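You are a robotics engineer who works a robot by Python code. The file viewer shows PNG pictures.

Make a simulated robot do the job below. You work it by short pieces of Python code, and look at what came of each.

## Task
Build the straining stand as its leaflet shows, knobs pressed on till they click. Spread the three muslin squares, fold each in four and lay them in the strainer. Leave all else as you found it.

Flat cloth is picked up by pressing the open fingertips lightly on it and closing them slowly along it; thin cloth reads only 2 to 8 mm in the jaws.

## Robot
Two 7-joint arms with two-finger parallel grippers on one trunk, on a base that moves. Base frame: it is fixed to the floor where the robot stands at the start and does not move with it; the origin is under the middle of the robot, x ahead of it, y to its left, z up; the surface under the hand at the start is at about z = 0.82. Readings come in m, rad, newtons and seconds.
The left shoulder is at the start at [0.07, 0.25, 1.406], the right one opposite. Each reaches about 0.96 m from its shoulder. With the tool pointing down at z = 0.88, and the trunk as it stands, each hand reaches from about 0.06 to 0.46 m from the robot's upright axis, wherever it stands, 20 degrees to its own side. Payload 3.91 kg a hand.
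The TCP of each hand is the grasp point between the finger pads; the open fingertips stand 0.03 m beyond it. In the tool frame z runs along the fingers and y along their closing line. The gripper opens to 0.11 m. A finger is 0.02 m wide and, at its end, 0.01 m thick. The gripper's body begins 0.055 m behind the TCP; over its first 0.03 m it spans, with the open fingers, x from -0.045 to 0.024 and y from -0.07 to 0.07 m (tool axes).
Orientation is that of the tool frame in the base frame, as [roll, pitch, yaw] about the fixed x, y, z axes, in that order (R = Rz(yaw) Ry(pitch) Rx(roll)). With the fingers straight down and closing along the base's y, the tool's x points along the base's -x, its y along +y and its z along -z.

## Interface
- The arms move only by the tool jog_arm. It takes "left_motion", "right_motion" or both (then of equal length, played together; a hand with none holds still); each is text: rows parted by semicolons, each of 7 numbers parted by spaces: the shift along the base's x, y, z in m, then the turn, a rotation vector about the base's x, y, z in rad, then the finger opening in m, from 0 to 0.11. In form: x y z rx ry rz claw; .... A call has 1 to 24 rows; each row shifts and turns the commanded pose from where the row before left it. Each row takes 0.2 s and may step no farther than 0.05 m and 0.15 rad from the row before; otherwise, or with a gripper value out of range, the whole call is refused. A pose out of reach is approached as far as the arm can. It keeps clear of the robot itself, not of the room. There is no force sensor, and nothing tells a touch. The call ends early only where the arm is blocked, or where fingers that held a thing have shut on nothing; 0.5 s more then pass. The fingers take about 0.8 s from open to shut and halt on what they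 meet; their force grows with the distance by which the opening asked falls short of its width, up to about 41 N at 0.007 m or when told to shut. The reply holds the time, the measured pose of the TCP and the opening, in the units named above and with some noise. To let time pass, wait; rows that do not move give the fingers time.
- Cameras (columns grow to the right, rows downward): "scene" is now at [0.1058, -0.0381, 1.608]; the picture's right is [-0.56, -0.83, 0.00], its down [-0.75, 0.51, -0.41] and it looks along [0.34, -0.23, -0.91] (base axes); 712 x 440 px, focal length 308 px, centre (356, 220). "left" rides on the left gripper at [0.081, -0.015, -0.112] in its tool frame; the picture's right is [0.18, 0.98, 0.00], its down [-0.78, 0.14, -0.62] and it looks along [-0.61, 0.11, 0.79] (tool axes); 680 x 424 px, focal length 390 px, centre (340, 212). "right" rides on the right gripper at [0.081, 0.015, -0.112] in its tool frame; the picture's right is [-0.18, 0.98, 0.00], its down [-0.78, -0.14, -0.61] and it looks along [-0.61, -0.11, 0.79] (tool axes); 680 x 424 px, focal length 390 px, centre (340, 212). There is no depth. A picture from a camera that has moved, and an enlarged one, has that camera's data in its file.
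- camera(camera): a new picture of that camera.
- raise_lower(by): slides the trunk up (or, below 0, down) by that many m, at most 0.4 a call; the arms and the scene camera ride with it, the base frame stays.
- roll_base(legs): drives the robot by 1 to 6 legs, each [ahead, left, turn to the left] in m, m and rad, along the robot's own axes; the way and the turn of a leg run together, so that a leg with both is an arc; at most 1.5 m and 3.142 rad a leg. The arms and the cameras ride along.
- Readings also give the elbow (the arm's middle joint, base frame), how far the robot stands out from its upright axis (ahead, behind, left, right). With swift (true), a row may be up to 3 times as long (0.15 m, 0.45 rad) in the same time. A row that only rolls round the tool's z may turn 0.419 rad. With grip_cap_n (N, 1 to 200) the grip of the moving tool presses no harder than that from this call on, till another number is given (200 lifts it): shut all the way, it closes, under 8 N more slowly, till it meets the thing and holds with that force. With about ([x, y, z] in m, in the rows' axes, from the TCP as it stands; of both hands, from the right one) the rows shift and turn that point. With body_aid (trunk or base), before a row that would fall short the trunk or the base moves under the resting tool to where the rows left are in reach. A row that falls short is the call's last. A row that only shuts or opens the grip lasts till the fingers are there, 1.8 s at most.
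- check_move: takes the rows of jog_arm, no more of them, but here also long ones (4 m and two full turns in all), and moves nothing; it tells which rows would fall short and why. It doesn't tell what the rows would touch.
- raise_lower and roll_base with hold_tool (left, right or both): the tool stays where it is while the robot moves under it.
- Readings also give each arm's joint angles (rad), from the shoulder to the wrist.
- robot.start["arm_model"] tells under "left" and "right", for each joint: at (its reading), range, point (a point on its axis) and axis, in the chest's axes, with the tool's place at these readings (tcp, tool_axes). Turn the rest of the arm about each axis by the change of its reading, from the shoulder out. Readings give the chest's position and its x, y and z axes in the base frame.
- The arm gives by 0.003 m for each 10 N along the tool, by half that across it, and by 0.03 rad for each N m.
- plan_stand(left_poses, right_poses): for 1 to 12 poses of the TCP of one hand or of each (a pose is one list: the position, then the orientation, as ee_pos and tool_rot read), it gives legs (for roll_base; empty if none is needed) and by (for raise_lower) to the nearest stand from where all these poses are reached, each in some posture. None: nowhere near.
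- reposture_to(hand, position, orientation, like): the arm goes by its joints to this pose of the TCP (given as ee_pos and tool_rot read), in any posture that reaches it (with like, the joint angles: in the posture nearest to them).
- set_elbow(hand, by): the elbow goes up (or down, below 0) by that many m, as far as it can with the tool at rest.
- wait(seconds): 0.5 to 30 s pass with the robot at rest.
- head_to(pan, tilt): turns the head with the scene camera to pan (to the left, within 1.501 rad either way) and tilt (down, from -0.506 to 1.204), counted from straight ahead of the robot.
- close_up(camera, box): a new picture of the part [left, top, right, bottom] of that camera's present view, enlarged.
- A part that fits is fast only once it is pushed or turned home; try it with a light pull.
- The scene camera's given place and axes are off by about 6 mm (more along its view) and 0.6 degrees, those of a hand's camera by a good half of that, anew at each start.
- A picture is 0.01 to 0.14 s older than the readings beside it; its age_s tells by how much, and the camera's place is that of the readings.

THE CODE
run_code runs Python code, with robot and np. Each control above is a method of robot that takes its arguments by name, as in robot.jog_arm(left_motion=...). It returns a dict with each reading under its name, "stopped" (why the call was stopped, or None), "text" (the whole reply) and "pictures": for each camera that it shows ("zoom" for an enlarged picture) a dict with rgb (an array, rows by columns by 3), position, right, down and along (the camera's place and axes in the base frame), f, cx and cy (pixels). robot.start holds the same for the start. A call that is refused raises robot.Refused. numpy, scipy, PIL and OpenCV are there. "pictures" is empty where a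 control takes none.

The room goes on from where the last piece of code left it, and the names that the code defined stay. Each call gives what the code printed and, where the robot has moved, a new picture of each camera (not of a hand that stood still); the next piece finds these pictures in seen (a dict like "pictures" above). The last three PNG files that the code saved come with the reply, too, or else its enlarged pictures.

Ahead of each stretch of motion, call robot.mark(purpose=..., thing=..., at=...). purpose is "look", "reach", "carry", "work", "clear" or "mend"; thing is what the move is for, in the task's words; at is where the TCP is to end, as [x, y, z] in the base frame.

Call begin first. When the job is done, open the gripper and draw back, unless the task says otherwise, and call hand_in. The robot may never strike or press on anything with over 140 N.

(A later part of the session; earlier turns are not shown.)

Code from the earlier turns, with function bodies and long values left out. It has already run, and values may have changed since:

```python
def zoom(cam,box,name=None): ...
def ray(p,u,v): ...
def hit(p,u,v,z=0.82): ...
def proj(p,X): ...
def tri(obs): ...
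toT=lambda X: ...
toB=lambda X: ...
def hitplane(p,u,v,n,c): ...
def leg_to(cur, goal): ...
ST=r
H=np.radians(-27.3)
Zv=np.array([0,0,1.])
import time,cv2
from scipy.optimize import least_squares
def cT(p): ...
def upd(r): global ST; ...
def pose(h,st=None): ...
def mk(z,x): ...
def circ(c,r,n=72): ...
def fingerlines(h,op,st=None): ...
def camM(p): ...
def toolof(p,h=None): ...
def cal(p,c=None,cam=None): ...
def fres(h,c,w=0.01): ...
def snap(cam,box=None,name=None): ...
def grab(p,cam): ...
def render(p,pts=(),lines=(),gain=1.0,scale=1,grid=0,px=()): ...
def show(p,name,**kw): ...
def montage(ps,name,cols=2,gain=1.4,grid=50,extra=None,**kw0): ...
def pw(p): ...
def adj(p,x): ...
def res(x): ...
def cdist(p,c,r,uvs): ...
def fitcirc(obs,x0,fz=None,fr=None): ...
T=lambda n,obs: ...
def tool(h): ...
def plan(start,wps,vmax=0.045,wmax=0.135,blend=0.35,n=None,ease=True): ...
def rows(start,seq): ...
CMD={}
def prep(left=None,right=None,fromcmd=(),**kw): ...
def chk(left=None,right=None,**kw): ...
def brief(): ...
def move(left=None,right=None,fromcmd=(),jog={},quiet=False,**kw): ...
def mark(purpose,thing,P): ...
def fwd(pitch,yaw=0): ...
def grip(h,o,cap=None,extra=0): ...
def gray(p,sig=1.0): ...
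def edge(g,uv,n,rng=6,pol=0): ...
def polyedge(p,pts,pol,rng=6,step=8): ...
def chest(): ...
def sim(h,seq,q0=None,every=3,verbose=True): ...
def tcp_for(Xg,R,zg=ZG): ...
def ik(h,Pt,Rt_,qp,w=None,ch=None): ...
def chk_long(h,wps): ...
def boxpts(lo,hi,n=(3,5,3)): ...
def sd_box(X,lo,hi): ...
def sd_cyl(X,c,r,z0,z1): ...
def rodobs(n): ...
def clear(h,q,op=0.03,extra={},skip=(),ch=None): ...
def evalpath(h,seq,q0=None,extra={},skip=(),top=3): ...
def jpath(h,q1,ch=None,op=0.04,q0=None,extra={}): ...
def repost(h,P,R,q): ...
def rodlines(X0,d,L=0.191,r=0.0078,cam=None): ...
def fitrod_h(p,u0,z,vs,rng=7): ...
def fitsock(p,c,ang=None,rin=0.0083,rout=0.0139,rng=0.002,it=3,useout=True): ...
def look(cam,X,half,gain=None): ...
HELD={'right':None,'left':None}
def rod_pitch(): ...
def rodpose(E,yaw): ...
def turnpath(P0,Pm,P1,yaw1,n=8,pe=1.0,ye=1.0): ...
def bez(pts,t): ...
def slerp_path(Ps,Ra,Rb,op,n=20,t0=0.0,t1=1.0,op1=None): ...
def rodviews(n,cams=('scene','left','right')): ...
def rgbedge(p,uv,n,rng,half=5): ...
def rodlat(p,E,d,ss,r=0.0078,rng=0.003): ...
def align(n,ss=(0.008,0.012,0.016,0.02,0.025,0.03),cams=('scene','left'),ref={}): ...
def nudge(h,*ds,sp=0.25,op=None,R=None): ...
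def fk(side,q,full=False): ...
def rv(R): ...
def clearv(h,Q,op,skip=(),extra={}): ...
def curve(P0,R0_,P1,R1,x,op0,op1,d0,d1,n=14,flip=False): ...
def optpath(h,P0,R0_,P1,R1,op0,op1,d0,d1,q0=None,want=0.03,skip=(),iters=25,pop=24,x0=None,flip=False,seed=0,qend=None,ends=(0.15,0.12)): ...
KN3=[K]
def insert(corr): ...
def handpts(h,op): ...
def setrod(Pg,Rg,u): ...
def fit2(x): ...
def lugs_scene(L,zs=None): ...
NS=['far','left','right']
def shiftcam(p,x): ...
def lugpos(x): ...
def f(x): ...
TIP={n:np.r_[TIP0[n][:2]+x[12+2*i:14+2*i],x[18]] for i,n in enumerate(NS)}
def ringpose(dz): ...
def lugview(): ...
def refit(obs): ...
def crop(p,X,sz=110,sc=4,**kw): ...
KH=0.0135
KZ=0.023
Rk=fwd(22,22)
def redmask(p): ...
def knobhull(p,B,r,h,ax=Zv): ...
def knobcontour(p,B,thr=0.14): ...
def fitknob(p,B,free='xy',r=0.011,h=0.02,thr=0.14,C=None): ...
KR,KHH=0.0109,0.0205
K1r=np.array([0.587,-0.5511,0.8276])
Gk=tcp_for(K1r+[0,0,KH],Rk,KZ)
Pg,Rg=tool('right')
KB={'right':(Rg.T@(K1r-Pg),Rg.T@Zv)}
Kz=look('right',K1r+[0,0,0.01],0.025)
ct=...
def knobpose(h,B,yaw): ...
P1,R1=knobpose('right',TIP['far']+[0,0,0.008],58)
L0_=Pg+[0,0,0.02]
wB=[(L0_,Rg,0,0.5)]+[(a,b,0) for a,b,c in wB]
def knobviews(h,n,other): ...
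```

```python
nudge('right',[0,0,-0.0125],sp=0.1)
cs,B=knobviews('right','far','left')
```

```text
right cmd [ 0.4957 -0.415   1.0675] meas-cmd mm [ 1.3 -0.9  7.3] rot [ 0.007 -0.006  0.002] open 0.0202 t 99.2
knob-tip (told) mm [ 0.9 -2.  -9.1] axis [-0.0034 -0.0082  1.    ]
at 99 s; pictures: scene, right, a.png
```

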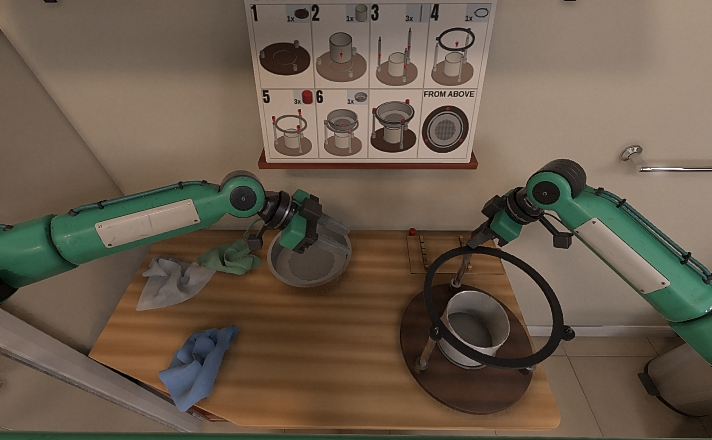

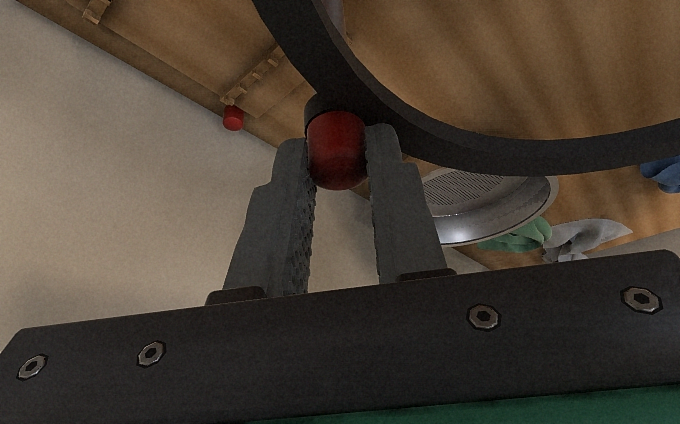

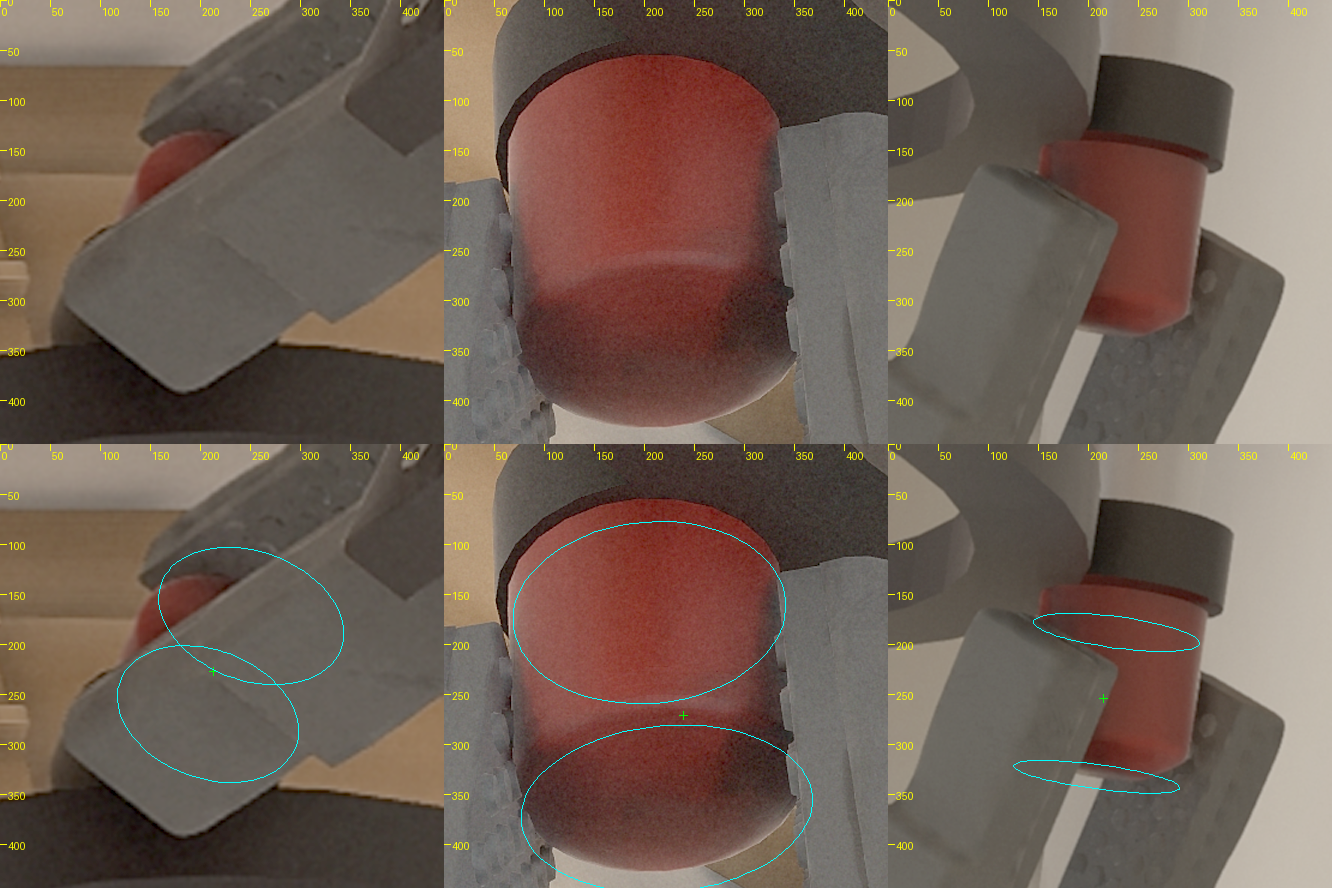

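```python
Xv=TIP['far']-[0,0,0.012]
a1=crop(look('left',Xv,0.015),Xv,sz=400,sc=1.3)
nudge('right',[0,0,0.0098],sp=0.15)
a2=crop(look('left',Xv,0.015),Xv,sz=400,sc=1.3)
montage([a1,a2],'a.png',gain=1.8)
```

```text
right cmd [ 0.4957 -0.415   1.0773] meas-cmd mm [ 1.5 -0.4 -0.3] rot [0.003 0.001 0.002] open 0.0202 t 100.0
at 100 s; pictures: scene, a.png
```

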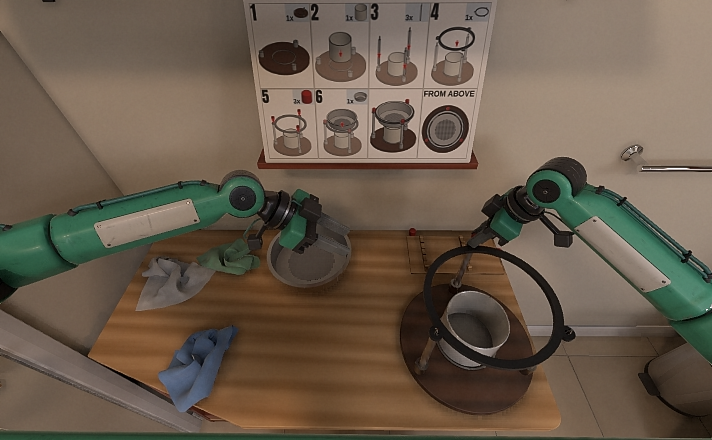

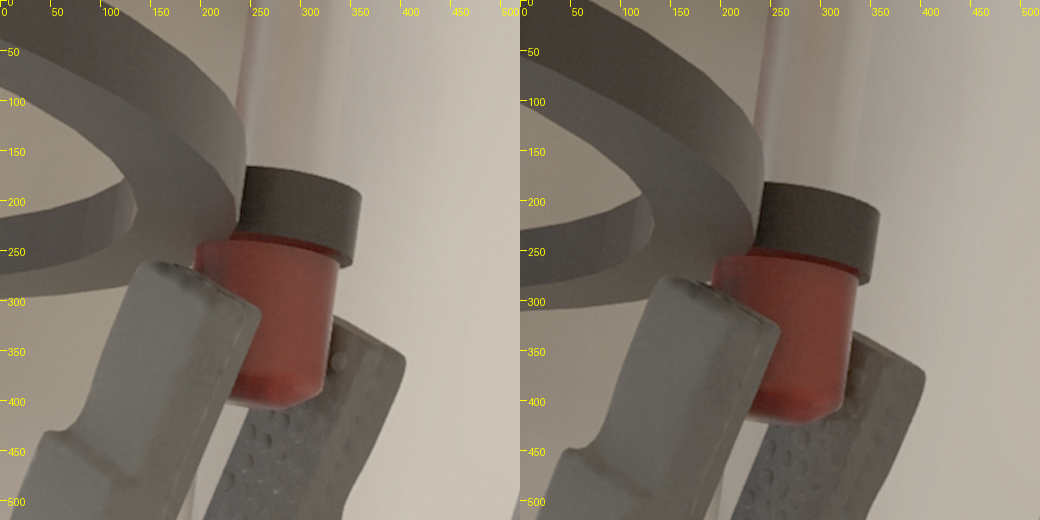

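```python
nudge('right',[0,0,-0.0035],sp=0.2)
mark('clear','first knob',CMD['right'][0]+[0,-0.02,0.04])
nudge('right',[0,0,0.001],op=0.036,sp=1)
HELD['right']=None
K2r=np.array([0.6305,-0.5666,0.8276]);Rk=fwd(22,35);Gk=tcp_for(K2r+[0,0,KH],Rk,KZ);prek=Gk-Rk[:,2]*0.045
P0,R0_=tool('right')
wR,xR=optpath('right',P0,R0_,prek,Rk,0.036,0.036,-R0_[:,2]*0.08,-Rk[:,2]*0.08,iters=15,want=0.035,x0=[0,-0.1,0.1,0,-0.05,0.0,0,0,0,0])
q=evalpath('right',plan((P0,R0_,0.036),wR)+[(Gk,Rk,0.036)],top=6)
chk(right=wR)
mark('reach','second knob',Gk)
move(right=wR)
Kz=look('right',K2r+[0,0,0.01],0.03)
a,e,C=fitknob(Kz,K2r,'xy',r=KR,h=KHH);print(a,e);print(fitknob(Kz,K2r,'xyz',r=KR,h=KHH)[:2])
show(Kz,'a.png',px=C,gain=1.6)
```

```text
right cmd [ 0.4957 -0.415   1.0738] meas-cmd mm [ 1.6 -0.6  1.1] rot [0.003 0.001 0.002] open 0.0202 t 100.5
right cmd [ 0.4957 -0.415   1.0748] meas-cmd mm [ 1.9 -0.1  0.1] rot [0.003 0.002 0.002] open 0.0362 t 101.3
cost 0.68 [-0.11 -0.07  0.31  0.09 -0.02 -0.07  0.04  0.01  0.01 -0.04]
   rows 12 err 0.000 jmargin [1.75 1.07 1.94 0.54 1.49 0.43 2.44] qend [ 0.62  0.67 -0.63  1.08  1.07 -1.09 -0.56] elb [ 0.2  -0.64  1.11] [(('fing', 'rack'), -0.017), (('fing', 'table'), 0.011), (('fing', 'r1'), 0.011), (('fing', 'ring'), 0.026), (('body', 'rack'), 0.046), (('fore', 'ring'), 0.05)]
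11 rows: every row is in reach
11 rows, t 104.0
left [ 0.4498 -0.0988  1.1199] z [ 0.0255 -0.7892 -0.6135] x [-0.0235  0.6131 -0.7897] open 0.041 q [1.176, 0.815, -1.401, 1.974, 1.745, -0.752, -0.607] elb [0.2674 0.3778 1.2481]
right [ 0.6088 -0.5819  0.9049] z [ 0.3054  0.2169 -0.9272] x [-0.7611 -0.5295 -0.3746] open 0.0362 q [0.592, 0.763, -0.597, 1.246, 1.087, -1.166, -0.483] elb [ 0.1808 -0.6686  1.118 ]
(array([ 0.6311, -0.5668,  0.8276]), 0.0109, 0.0205) 0.34
((array([ 0.6307, -0.567 ,  0.828 ]), 0.0109, 0.0205), 0.3)
at 104 s; pictures: scene, right, a.png
```

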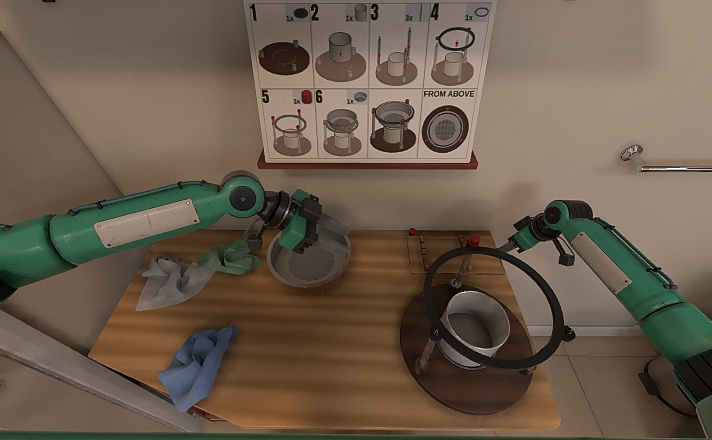

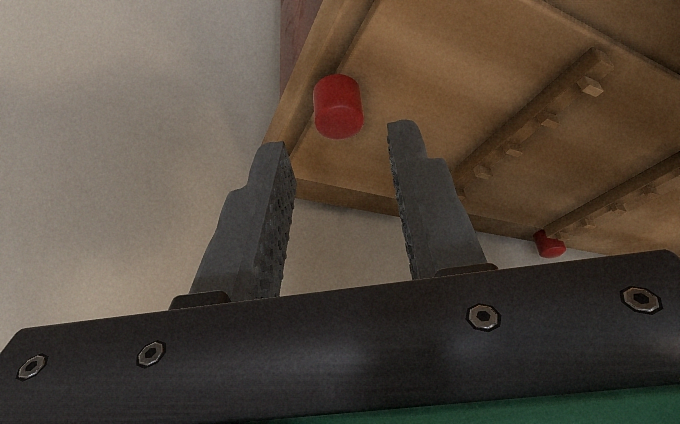

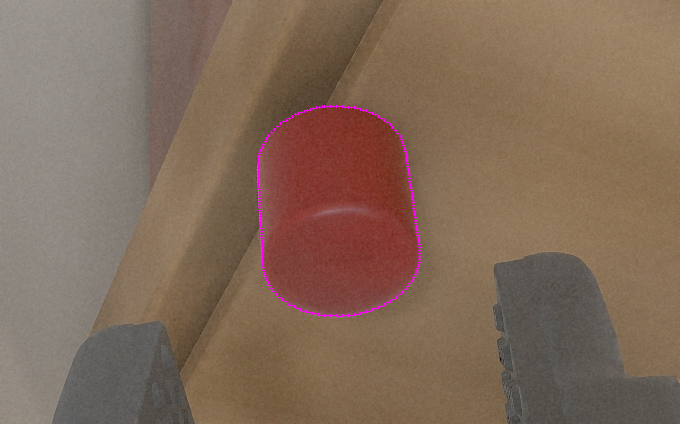

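```python
K2r=np.array([0.6309,-0.5669,0.8277]);Gk=tcp_for(K2r+[0,0,KH-0.001],Rk,KZ)
move(right=[(Gk-Rk[:,2]*0.015,Rk,0.034,0.6),(Gk,Rk,0.034,0.3)],quiet=True)
grip('right',0.0)
Pg,Rg=tool('right');print(Pg-Gk,rv(Rg@Rk.T))
KB['right']=(Rg.T@(K2r-Pg),Rg.T@Zv)
HELD['right']=KB['right'][0]+circ([0,0,0],0.011,6)@mk(KB['right'][1],[1,0,0]).T
P1,R1=knobpose('right',TIP['right']+[0,-0.001,0.009],35)
L0_=Pg+[0,0,0.02]
wB,xB=optpath('right',L0_,Rg,P1,R1,0.02,0.02,[0,0,0.1],[0,0,0.06],iters=15,want=0.035,x0=[0,-0.1,0.05,0,-0.1,0.15,0,0,0,0])
wB=[(L0_,Rg,0,0.5)]+[(a,b,0) for a,b,c in wB]
qB=evalpath('right',plan((Pg,Rg,0),wB)[1:],top=6)
r=chk(right=wB)
if r['every row is in reach']:
    mark('carry','second knob',P1-[0,0,0.022])
    move(right=wB)
    cs,B=knobviews('right','right','left')
```

```text
right opening 0.0204 t 105.7
[-0.  0.  0.] [-0.0023 -0.0016 -0.0004]
cost 2.02 [-0.12 -0.01 -0.06  0.29 -0.18  0.45  0.02  0.11  0.08 -0.16]
   rows 15 err 0.000 jmargin [1.32 0.67 1.89 0.07 1.14 0.37 2.49] qend [ 0.17  1.87 -0.68  2.45  1.25 -0.65  0.27] elb [-0.   -0.78  1.46] [(('held', 'r3'), -0.002), (('fing', 'r3'), 0.0), (('held', 'rack'), 0.017), (('fing', 'rack'), 0.019), (('held', 'ring'), 0.02), (('fing', 'ring'), 0.026)]
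16 rows: every row is in reach
at 106 s; pictures: scene, right
```

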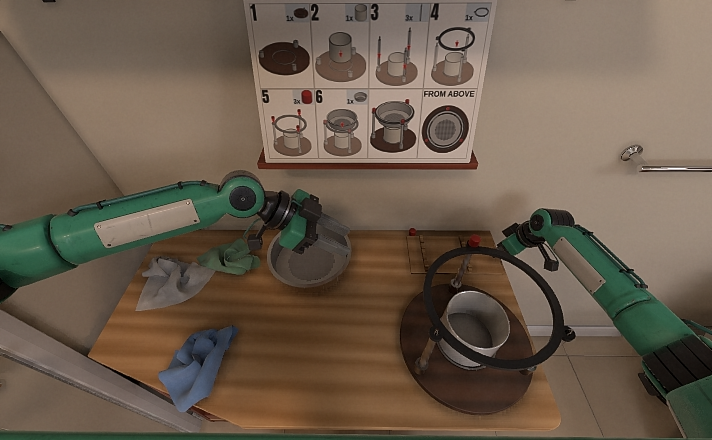

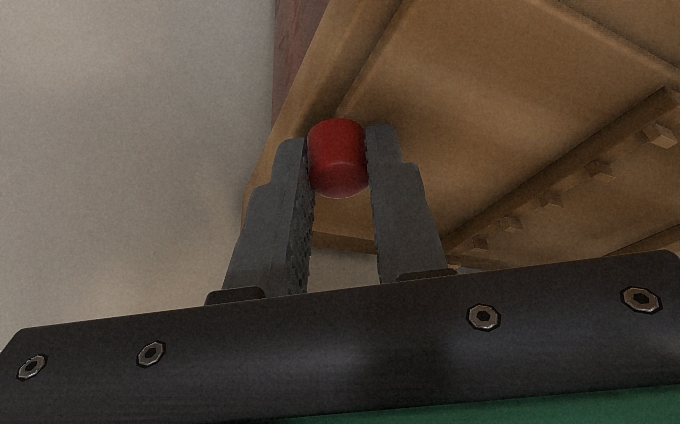

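```python
def ok(r): return 'every row is in reach' in r['text']
P1,R1=knobpose('right',TIP['right']+[0,-0.001,0.009],52)
wB,xB=optpath('right',L0_,Rg,P1,R1,0.02,0.02,[0,0,0.1],[0,0,0.06],iters=15,want=0.03,x0=[0,-0.05,0.0,0.1,-0.1,0.3,0,0,0,0])
wB=[(L0_,Rg,0,0.5)]+[(a,b,0) for a,b,c in wB]
qB=evalpath('right',plan((Pg,Rg,0),wB)[1:],top=6)
if ok(chk(right=wB)):
    mark('carry','second knob',P1-[0,0,0.022])
    move(right=wB)
    cs,B=knobviews('right','right','left')
```

```text
cost 1.63 [-0.18 -0.07 -0.14  0.07 -0.    0.37 -0.04 -0.    0.03 -0.43]
   rows 13 err 0.000 jmargin [1.31 0.67 1.9  0.12 1.15 0.79 2.5 ] qend [ 0.17  1.86 -0.66  2.38  1.53 -0.65 -0.25] elb [ 0.   -0.78  1.46] [(('held', 'r3'), -0.002), (('fing', 'r3'), 0.0), (('held', 'rack'), 0.016), (('fing', 'rack'), 0.018), (('held', 'ring'), 0.019), (('fing', 'ring'), 0.028)]
14 rows: every row is in reach
14 rows, t 109.0
left [ 0.4497 -0.0992  1.12  ] z [ 0.0252 -0.789  -0.6138] x [-0.0236  0.6134 -0.7894] open 0.041 q [1.176, 0.813, -1.401, 1.969, 1.747, -0.752, -0.611] elb [0.268  0.3768 1.248 ]
right [ 0.2916 -0.5324  1.0921] z [ 0.2298  0.2934 -0.928 ] x [-0.5706 -0.7318 -0.3727] open 0.0204 q [0.211, 1.857, -0.691, 2.398, 1.511, -0.674, -0.234] elb [-0.0049 -0.7883  1.457 ]
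knob-tip (told) mm [-0.2 -1.1  9.3] axis [0.0029 0.0004 1.    ]
at 109 s; pictures: scene, right, a.png
```

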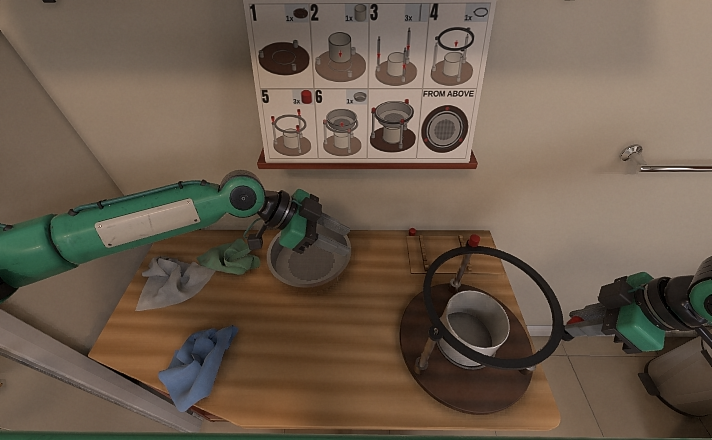

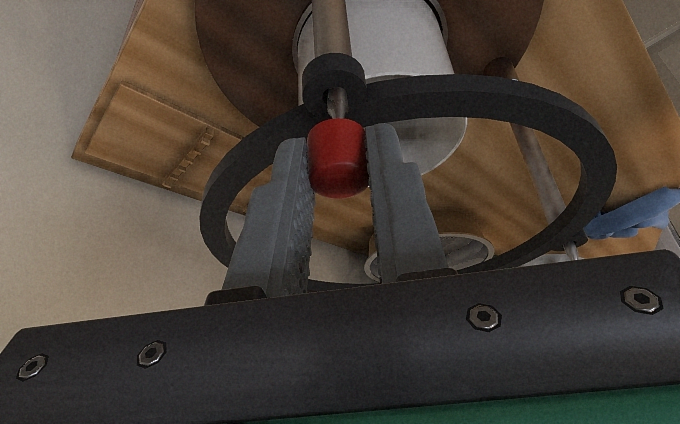

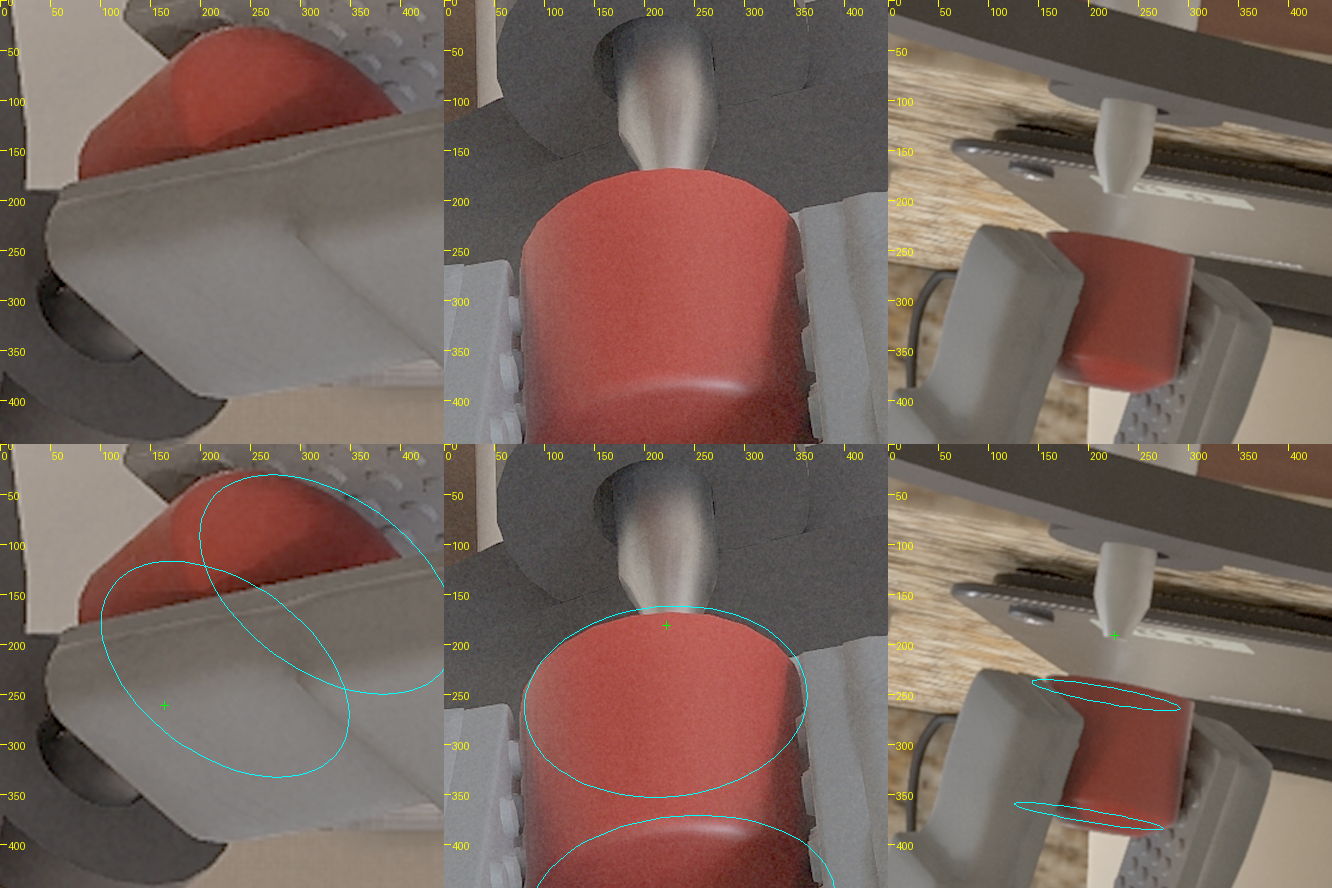

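```python
def pressknob(h,n,other,corr,gap):
    mark('work','knob',CMD[h][0]-[0,0,gap+0.014])
    b0=(tool(h)[0]-CMD[h][0])[2]
    nudge(h,[corr[0],corr[1],-gap/2],[0,0,-gap/2-0.007],sp=0.15)
    if (tool(h)[0]-CMD[h][0])[2]-b0>0.0015: print('resistance');return False
    nudge(h,[0,0,-0.014],sp=0.12)
    lag=(tool(h)[0]-CMD[h][0])[2]-b0
    Xv=TIP[n]-[0,0,0.012];v=lambda c:crop(look(c,Xv,0.02),Xv,sz=400,sc=1.1)
    a=[v(other),v(h)]
    if not 0.004<lag<0.0095: print('odd lag',lag);montage(a,'a.png',gain=1.8);return False
    nudge(h,[0,0,lag+0.0028],sp=0.15)
    montage(a+[v(other),v(h)],'a.png',gain=1.8);return True
pressknob('right','right','left',[-0.0009,0.0002],0.008)
```

```text
right cmd [ 0.2909 -0.5322  1.0768] meas-cmd mm [ 0.2 -0.6 -0.3] rot [-0.002  0.001 -0.   ] open 0.0204 t 110.1
right cmd [ 0.2909 -0.5322  1.0628] meas-cmd mm [0.4 1.  8.1] rot [ 0.001 -0.006  0.001] open 0.0204 t 111.2
right cmd [ 0.2909 -0.5322  1.0734] meas-cmd mm [ 0.1  0.2 -0.5] rot [-0.002  0.001  0.   ] open 0.0204 t 112.2
at 112 s; pictures: scene, right, a.png
```

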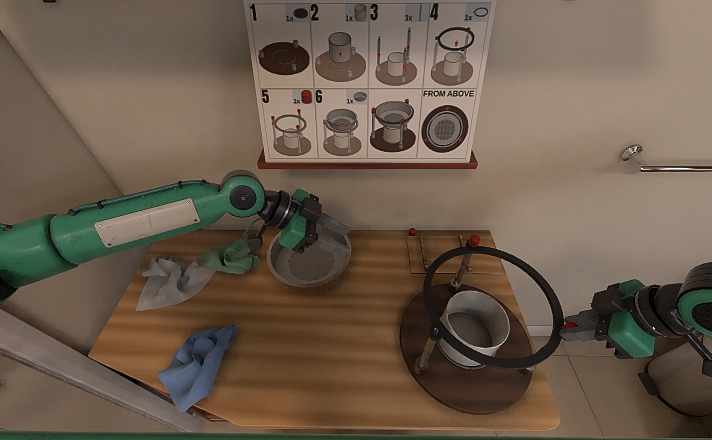

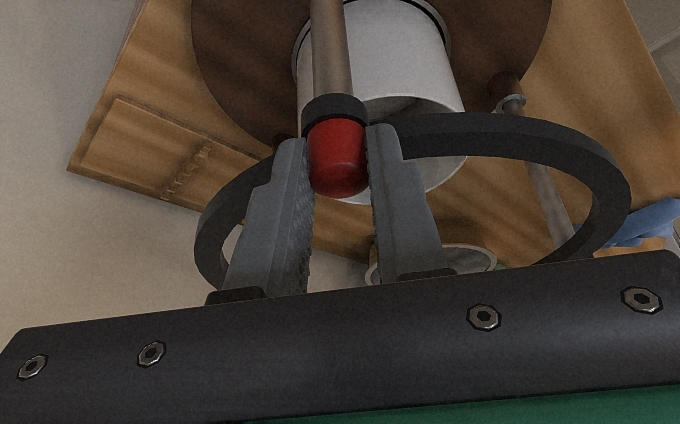

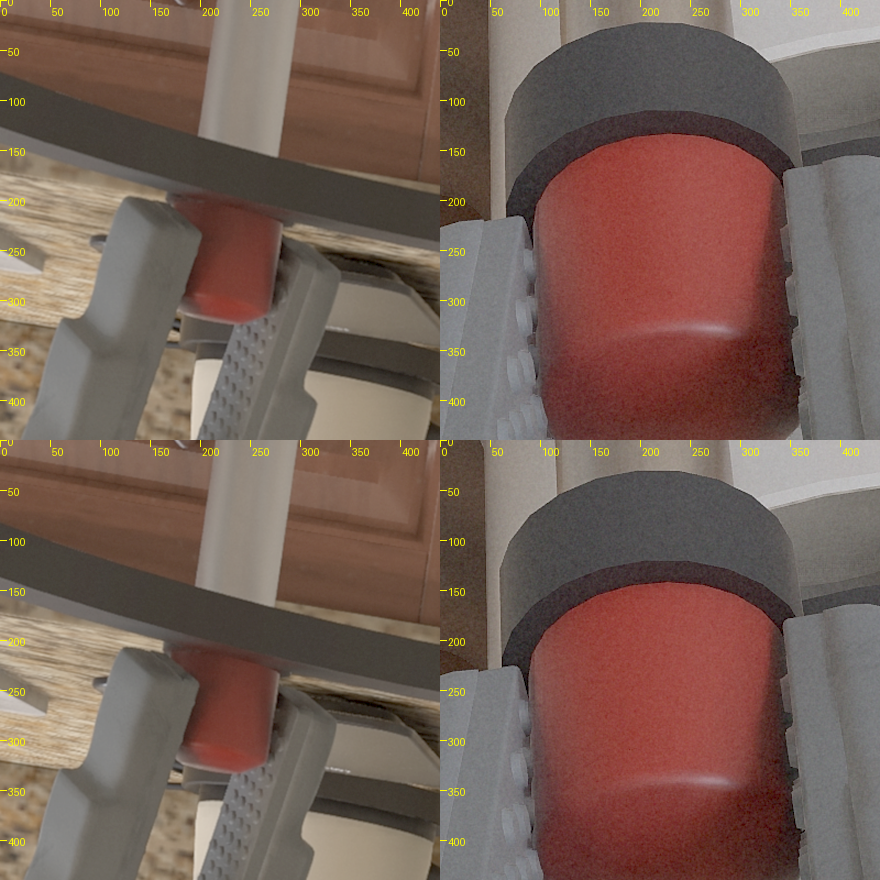

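```python
nudge('right',[0,0,-0.0035],sp=0.2)
Pw,Rw=np.array([0.33,-0.62,1.16]),fwd(50,88)
mark('clear','second knob',Pw)
nudge('right',[0,0,0.001],op=0.036,sp=1)
HELD['right']=None
P0,R0_=tool('right');wR=slerp_path([P0,P0+[0,-0.01,0.05],Pw],R0_,Rw,0.036,t0=0.1)
evalpath('right',plan((P0,R0_,0.036),wR),top=4)
K3s=np.array([0.7105,-0.3205,0.8195]);Rk3=fwd(27,-4);Gk3=tcp_for(K3s+[0.002,0,0.0135],Rk3,KZ);pre3=Gk3-Rk3[:,2]*0.05+[-0.01,0.005,0.005]
DB=np.array([0.07,-0.05,0])
P0,R0_=tool('left')
wL,xL=optpath('left',P0,R0_,pre3-DB+[-0.01,0.01,0],Rk3,0.04,0.032,[0,0,0],[0,0,0],iters=15,want=0.04,qend=np.array([0.7,0.2,-0.8,1,0,0,0]))
ql=evalpath('left',plan((P0,R0_,0.04),wL),top=5)
c0,A0=chest();ch=(c0+DB,A0)
for X in (pre3,Gk3):
    q,el,er=ik('left',X,Rk3,ql,w=[0.3]*7,ch=ch);print(np.round(q,2),el,er,[(round(a,3),b,c) for a,b,c in clear('left',q,0.032,ch=ch)[:6]])
chk(left=wL,right=wR)
kk=KN3[2];print([hit(kk,*uv,z) for uv,z in (((372,29),0.828),((380,95),0.836),((384,115),0.836),((366,95),0.846),((459,0),0.8195),((465,250),0.8195))])
```

```text
right cmd [ 0.2909 -0.5322  1.0699] meas-cmd mm [0.4 0.6 1.1] rot [-0.002  0.     0.   ] open 0.0204 t 112.8
right cmd [ 0.2909 -0.5322  1.0709] meas-cmd mm [-0.1 -0.5  0.1] rot [-0.     0.001  0.001] open 0.0355 t 113.7
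   rows 8 err 0.000 jmargin [1.35 0.68 1.62 0.15 0.29 0.8  1.26] qend [ 0.6   1.75 -0.94  1.85  2.57 -1.21 -1.74] elb [-0.02 -0.8   1.41] [(('fing', 'r3'), 0.004), (('fing', 'ring'), 0.023), (('body', 'r3'), 0.075), (('wrist', 'r3'), 0.096)]
cost 1.33 [ 0.1  -0.14 -0.18 -0.07  0.06  0.07 -0.07 -0.23 -0.22  0.07]
   rows 14 err 0.000 jmargin [1.79 0.35 1.05 0.55 1.24 0.71 1.99] qend [ 0.83 -0.05 -1.18  1.12  0.34 -1.29  1.01] elb [0.3  0.06 1.09] [(('fing', 'rack'), 0.025), (('cam', 'ring'), 0.031), (('fore', 'ring'), 0.041), (('wrist', 'ring'), 0.042), (('fing', 'table'), 0.052)]
[ 0.86 -0.09 -1.2   1.05  0.36 -1.26  1.01] [ 0.3759 -0.0017  1.1019] 0.0014602970244466148 [(0.017, 'fing', 'rack'), (0.044, 'fing', 'wall'), (0.047, 'fore', 'ledge'), (0.049, 'wrist', 'ledge'), (0.05, 'cam', 'ring'), (0.051, 'body', 'wall')]
[ 0.89 -0.2  -1.22  0.71  0.39 -1.05  0.95] [ 0.3765 -0.0473  1.1167] 0.002056834322365076 [(-0.004, 'fing', 'rack'), (0.002, 'fing', 'table'), (0.011, 'fing', 'wall'), (0.019, 'body', 'wall'), (0.033, 'body', 'rack'), (0.04, 'cam', 'rack')]
14 rows: every row is in reach
[array([ 0.7226, -0.3018,  0.828 ]), array([ 0.7203, -0.3123,  0.836 ]), array([ 0.7203, -0.3142,  0.836 ]), array([ 0.7165, -0.3174,  0.846 ]), array([ 0.7334, -0.2955,  0.8195]), array([ 0.7302, -0.32  ,  0.8195])]
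at 114 s; pictures: scene, right
```

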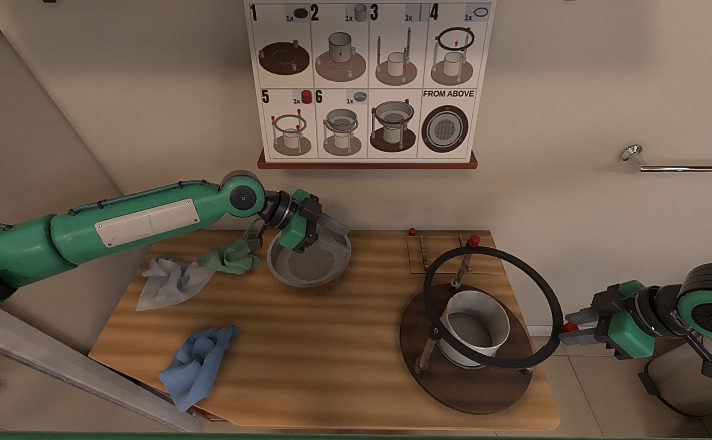

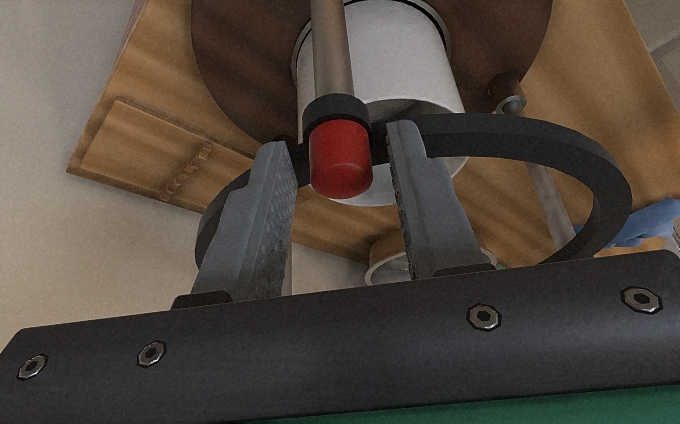

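```python
kk=KN3[1];print([hit(kk,*uv,z) for uv,z in (((372,29),0.828),((380,95),0.836),((384,115),0.836),((366,95),0.846),((430,0),0.8195),((465,250),0.8195))])
mark('reach','third knob',Gk3)
move(left=wL,right=wR)
def basexy(): 
    x,y,th=ST['robot x, y, heading'];return toT([x,y,0])[:2],np.degrees(th-H)
r=upd(robot.roll_base(legs=[[0.07,-0.05,0]]));print(basexy(),r['time_s']);brief()
Kz=look('left',K3s+[0,0,0.01],0.035)
show(Kz,'a.png',gain=1.6,scale=2,grid=50,lines=[circ(K3s+[0,0,z],KR) for z in (0,0.019)])
```

```text
[array([ 0.6996, -0.3032,  0.828 ]), array([ 0.6975, -0.3414,  0.836 ]), array([ 0.6979, -0.3516,  0.836 ]), array([ 0.6897, -0.3441,  0.846 ]), array([ 0.7342, -0.2871,  0.8195]), array([ 0.7311, -0.4228,  0.8195])]
14 rows, t 117.7
left [ 0.5899 -0.2547  0.9027] z [ 0.4519 -0.0278 -0.8917] x [-0.8895  0.0623 -0.4527] open 0.0319 q [0.81, -0.056, -1.148, 1.131, 0.309, -1.309, 0.995] elb [0.2948 0.0587 1.0882]
right [ 0.3306 -0.6199  1.1598] z [ 0.027   0.7671 -0.641 ] x [-0.0224 -0.6406 -0.7675] open 0.0355 q [0.618, 1.766, -0.953, 1.874, 2.569, -1.201, -1.74] elb [-0.0247 -0.796   1.4132]
(array([ 0.0016, -0.1982]), np.float64(-0.0873826072533489)) 119.4
left [ 0.6599 -0.3044  0.9028] z [ 0.4519 -0.0277 -0.8917] x [-0.8895  0.0617 -0.4527] open 0.0319 q [0.81, -0.054, -1.148, 1.136, 0.309, -1.312, 0.995] elb [0.3653 0.0096 1.0872]
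right [ 0.4007 -0.6699  1.1603] z [ 0.027  0.767 -0.641] x [-0.0219 -0.6407 -0.7675] open 0.0355 q [0.618, 1.768, -0.953, 1.878, 2.569, -1.199, -1.74] elb [ 0.0453 -0.8464  1.413 ]
at 119 s; pictures: scene, right, left, a.png
```

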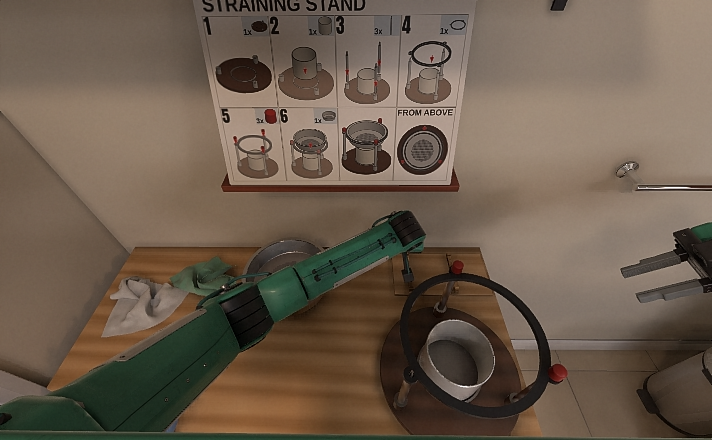

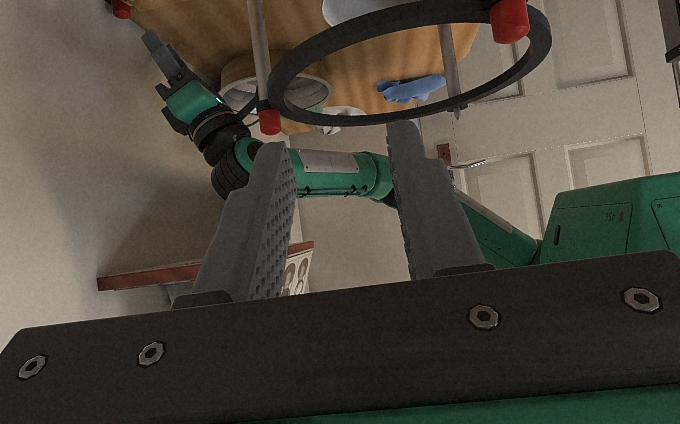

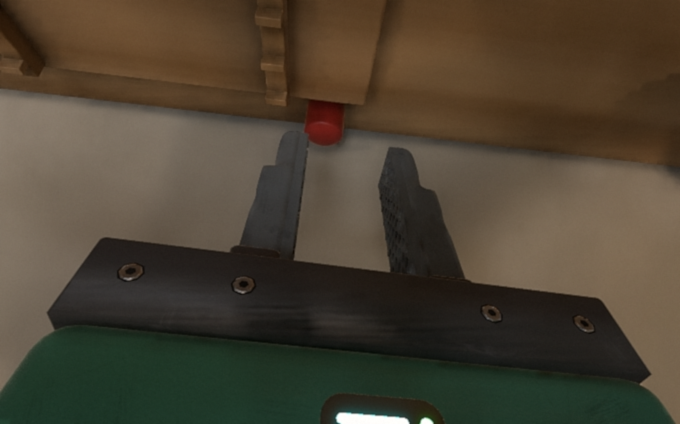

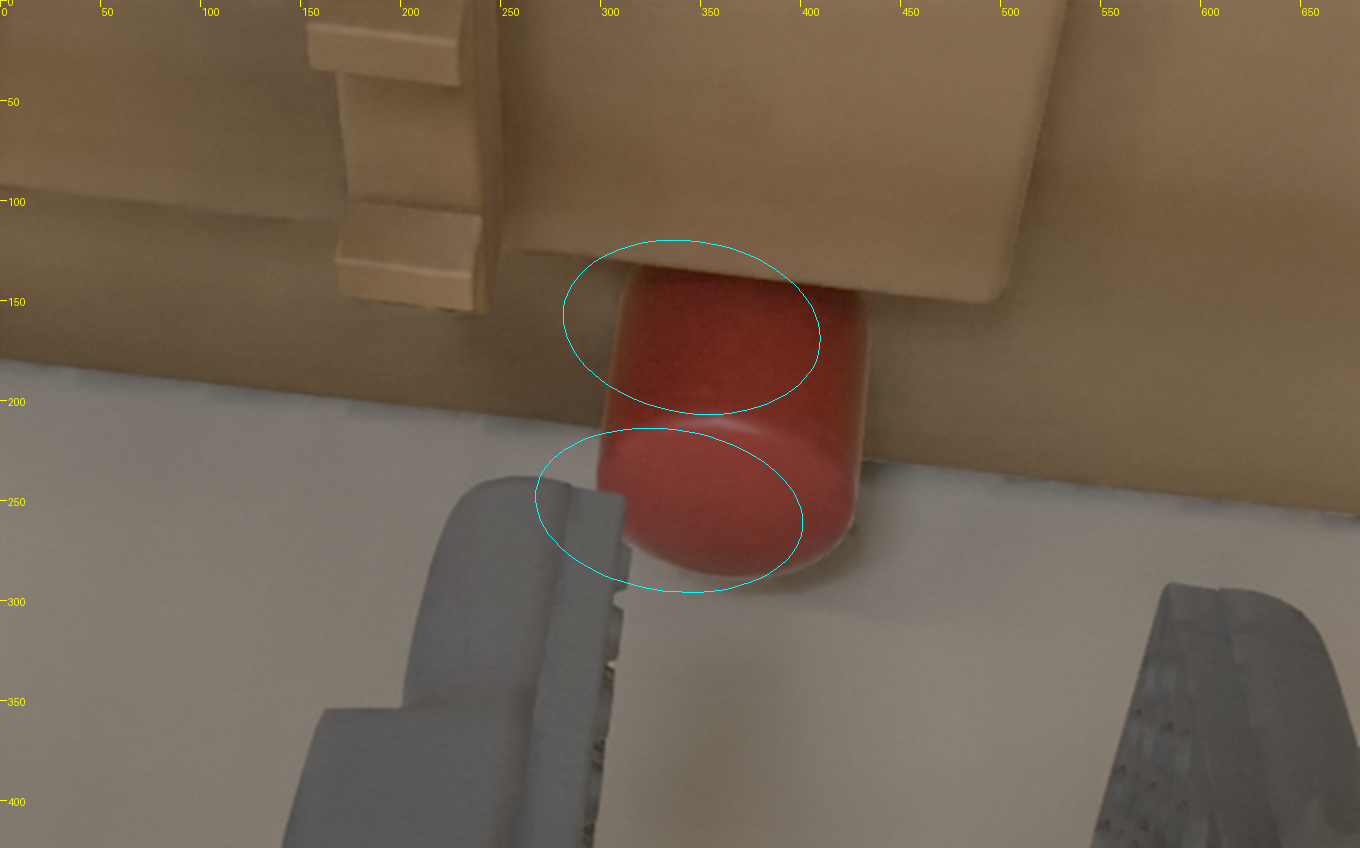

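```python
C=knobcontour(Kz,K3s+[0,0.005,0]);C=np.array([c for c in C if c[1]>150 and not (c[0]<318 and c[1]>240)])
for fr in ('xy','xyz'): print(fitknob(Kz,K3s+[-0.002,0.005,0],fr,r=KR,h=KHH,C=C)[:2])
for z0 in (0.8195,0.817):
  print('board',hit(Kz,300,129,z0+0.0085),hit(Kz,495,151,z0+0.0085),'prong',hit(Kz,235,155,z0+0.0265),hit(Kz,244,157,z0+0.017),'table edge',hit(Kz,280,212,z0),hit(Kz,500,238,z0))
pr=look('right',K3s+[0,0,0.01],0.05);show(pr,'a.png',gain=1.5)
```

```text
((array([ 0.707 , -0.3166,  0.8195]), 0.0109, 0.0205), 1.29)
((array([ 0.7166, -0.3163,  0.8126]), 0.0109, 0.0205), 0.49)
board [ 0.6932 -0.3274  0.828 ] [ 0.693  -0.2971  0.828 ] prong [ 0.6795 -0.3345  0.846 ] [ 0.691  -0.3349  0.8365] table edge [ 0.7249 -0.3318  0.8195] [ 0.7252 -0.2921  0.8195]
board [ 0.696  -0.3277  0.8255] [ 0.6959 -0.2968  0.8255] prong [ 0.6824 -0.3349  0.8435] [ 0.694  -0.3353  0.834 ] table edge [ 0.7281 -0.3321  0.817 ] [ 0.7284 -0.2917  0.817 ]
at 119 s; pictures: a.png
```

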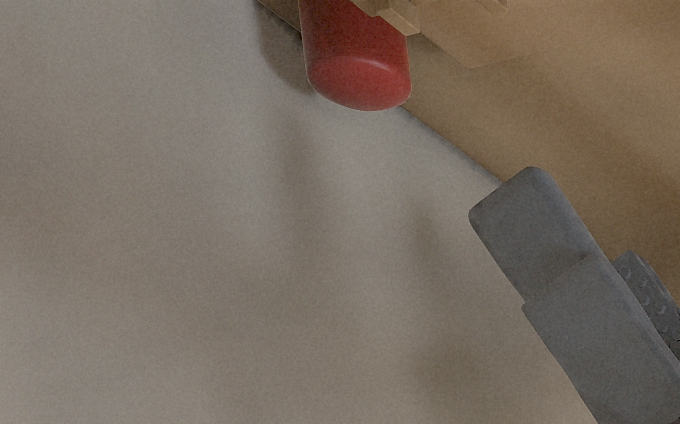

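```python
P,R=tool('left');op=ST['left_opening']
ft=[(P+R@np.array([0.0095,-op/2-0.009,0.029]),(534,169)),(P+R@np.array([-0.0095,-op/2-0.009,0.029]),(471,213))]
print([proj(pr,a)-np.array(b) for a,b in ft])
Cr=knobcontour(pr,K3s);Cr=np.array([c for c in Cr if c[1]>42])
def f(x):
    q=shiftcam(pr,np.r_[x[3:6],0,0,0]);B=x[:3]
    h1=knobhull(Kz,B,KR,KHH);h2=knobhull(q,B,KR,KHH)
    return np.r_[[(cv2.pointPolygonTest(h1,(float(a),float(b)),True)-x[6])*0.3 for a,b in C],[(cv2.pointPolygonTest(h2,(float(a),float(b)),True)-0.5)*0.3 for a,b in Cr],np.concatenate([(proj(q,a)-b)/2 for a,b in ft]),x[3:6]/0.004]
def numjac(f,st): return lambda x:np.stack([(f(x+s_*e)-f(x-s_*e))/(2*s_) for e,s_ in zip(np.eye(len(x)),st)],1)
o=least_squares(f,np.r_[0.709,-0.3165,0.818,0,0,0,0.5],numjac(f,[1e-4]*6+[0.1]),x_scale=[0.001]*6+[1],loss='soft_l1');print(o.x,o.cost,o.fun[-7:])
```

```text
[array([-10.7485, -21.848 ]), array([-13.6851, -15.8417])]
[ 0.7128 -0.3162  0.8156 -0.     -0.004  -0.0023  1.8639] 5.203598499405477 [ 0.6569 -1.8447 -0.5731  0.9523 -0.0088 -1.0012 -0.564 ]
at 119 s; pictures: none, as the robot has not moved
```

```python
K3l=np.array([0.7125,-0.3162,0.816]);Gk3=tcp_for(K3l+[0.0008,0,0.0135],Rk3,KZ)
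move(left=[(Gk3-Rk3[:,2]*0.028+[0.003,0,0.002],Rk3,0.032,0.5),(Gk3,Rk3,0.032,0.25)],quiet=True);print(tool('left')[0]-Gk3,rv(tool('left')[1]@Rk3.T))
grip('left',0.0)
Pg,Rg=tool('left');print(Pg-Gk3,rv(Rg@Rk3.T))
KB['left']=(Rg.T@(K3l-Pg),Rg.T@Zv);print(KB['left'])
Kz=look('left',K3l+[0,0,0.01],0.025);pr=look('right',K3s+[0,0,0.01],0.05)
montage([Kz,pr],'a.png',gain=1.6,extra=[dict(lines=[circ(K3l+[0,0,z],KR) for z in (0,0.019)]),{}])
```

```text
[-0.0036 -0.0006  0.0031] [0.0079 0.001  0.0076]
left opening 0.0209 t 121.6
[-0.003   0.0006  0.0017] [0.0048 0.0047 0.0065]
(array([ 0.0047, -0.0006,  0.0376]), array([-0.4495,  0.0045, -0.8933]))
at 122 s; pictures: scene, left, a.png
```

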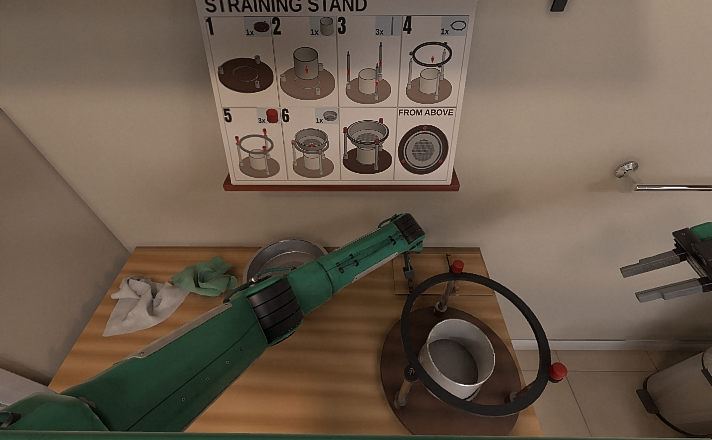

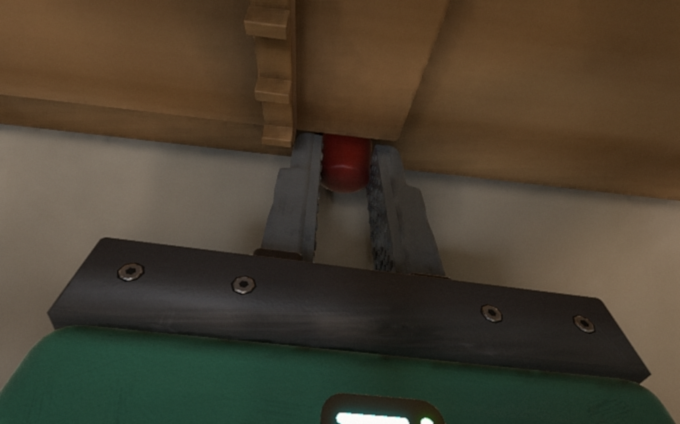

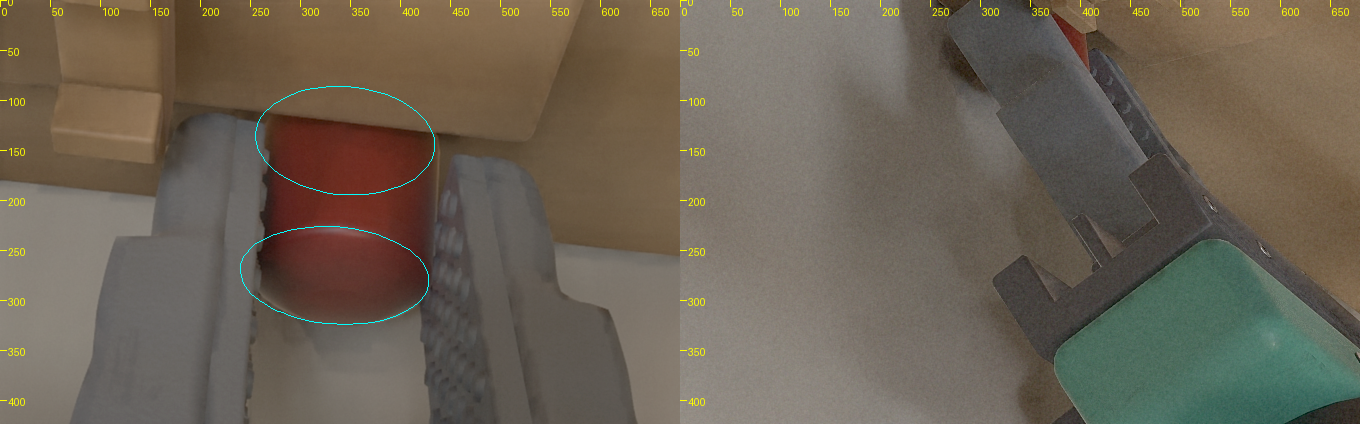

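```python
HELD['left']=KB['left'][0]+circ([0,0,0],0.011,6)@mk(KB['left'][1],[1,0,0]).T
Pc,Rc=CMD['left']
P1,R1=knobpose('left',TIP['left']+[0,0,0.010],-110)
L0_=Pg+[-0.002,0,0.026]
wB,xB=optpath('left',L0_,Rc,P1,R1,0.02,0.02,[-0.06,0.03,0.06],[0,0,0.06],iters=22,want=0.04,x0=[-0.05,0.15,0.0,0.0,0.15,0.2,0,0,0,0])
wB=[(L0_,Rc,0,0.4)]+[(a,b,0) for a,b,c in wB]
qB=evalpath('left',plan((Pg,Rg,0),wB)[1:],top=8)
if ok(chk(left=wB,fromcmd=['left'])):
    mark('carry','third knob',P1-[0,0,0.022])
    move(left=wB,fromcmd=['left'])
    cs,B=knobviews('left','left','right')
```

```text
cost 2.48 [-0.36  0.07  0.35  0.19  0.05  0.52 -0.35 -0.33  0.09  0.57]
   rows 21 err 0.000 jmargin [1.77 0.24 1.17 0.16 1.67 0.58 2.09] qend [ 1.02  0.31 -1.39  2.25  1.2  -1.42 -0.09] elb [0.4  0.15 1.16] [(('held', 'rack'), -0.001), (('held', 'r2'), -0.001), (('fing', 'rack'), 0.001), (('fing', 'r2'), 0.003), (('held', 'wall'), 0.017), (('fing', 'wall'), 0.018), (('held', 'ring'), 0.02), (('held', 'table'), 0.023)]
22 rows: every row is in reach
22 rows, t 126.6
left [ 0.301  -0.2761  1.0957] z [-0.1554 -0.4233 -0.8926] x [ 0.3075  0.8379 -0.4509] open 0.0206 q [1.049, 0.309, -1.407, 2.26, 1.203, -1.405, -0.073] elb [0.4073 0.1528 1.166 ]
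right [ 0.4009 -0.67    1.16  ] z [ 0.0272  0.767  -0.641 ] x [-0.0223 -0.6406 -0.7675] open 0.0355 q [0.618, 1.765, -0.953, 1.873, 2.569, -1.203, -1.74] elb [ 0.0453 -0.8466  1.4121]
knob-tip (told) mm [ 0.   0.3 11. ] axis [ 0.0049 -0.0001  1.    ]
at 127 s; pictures: scene, left, a.png
```

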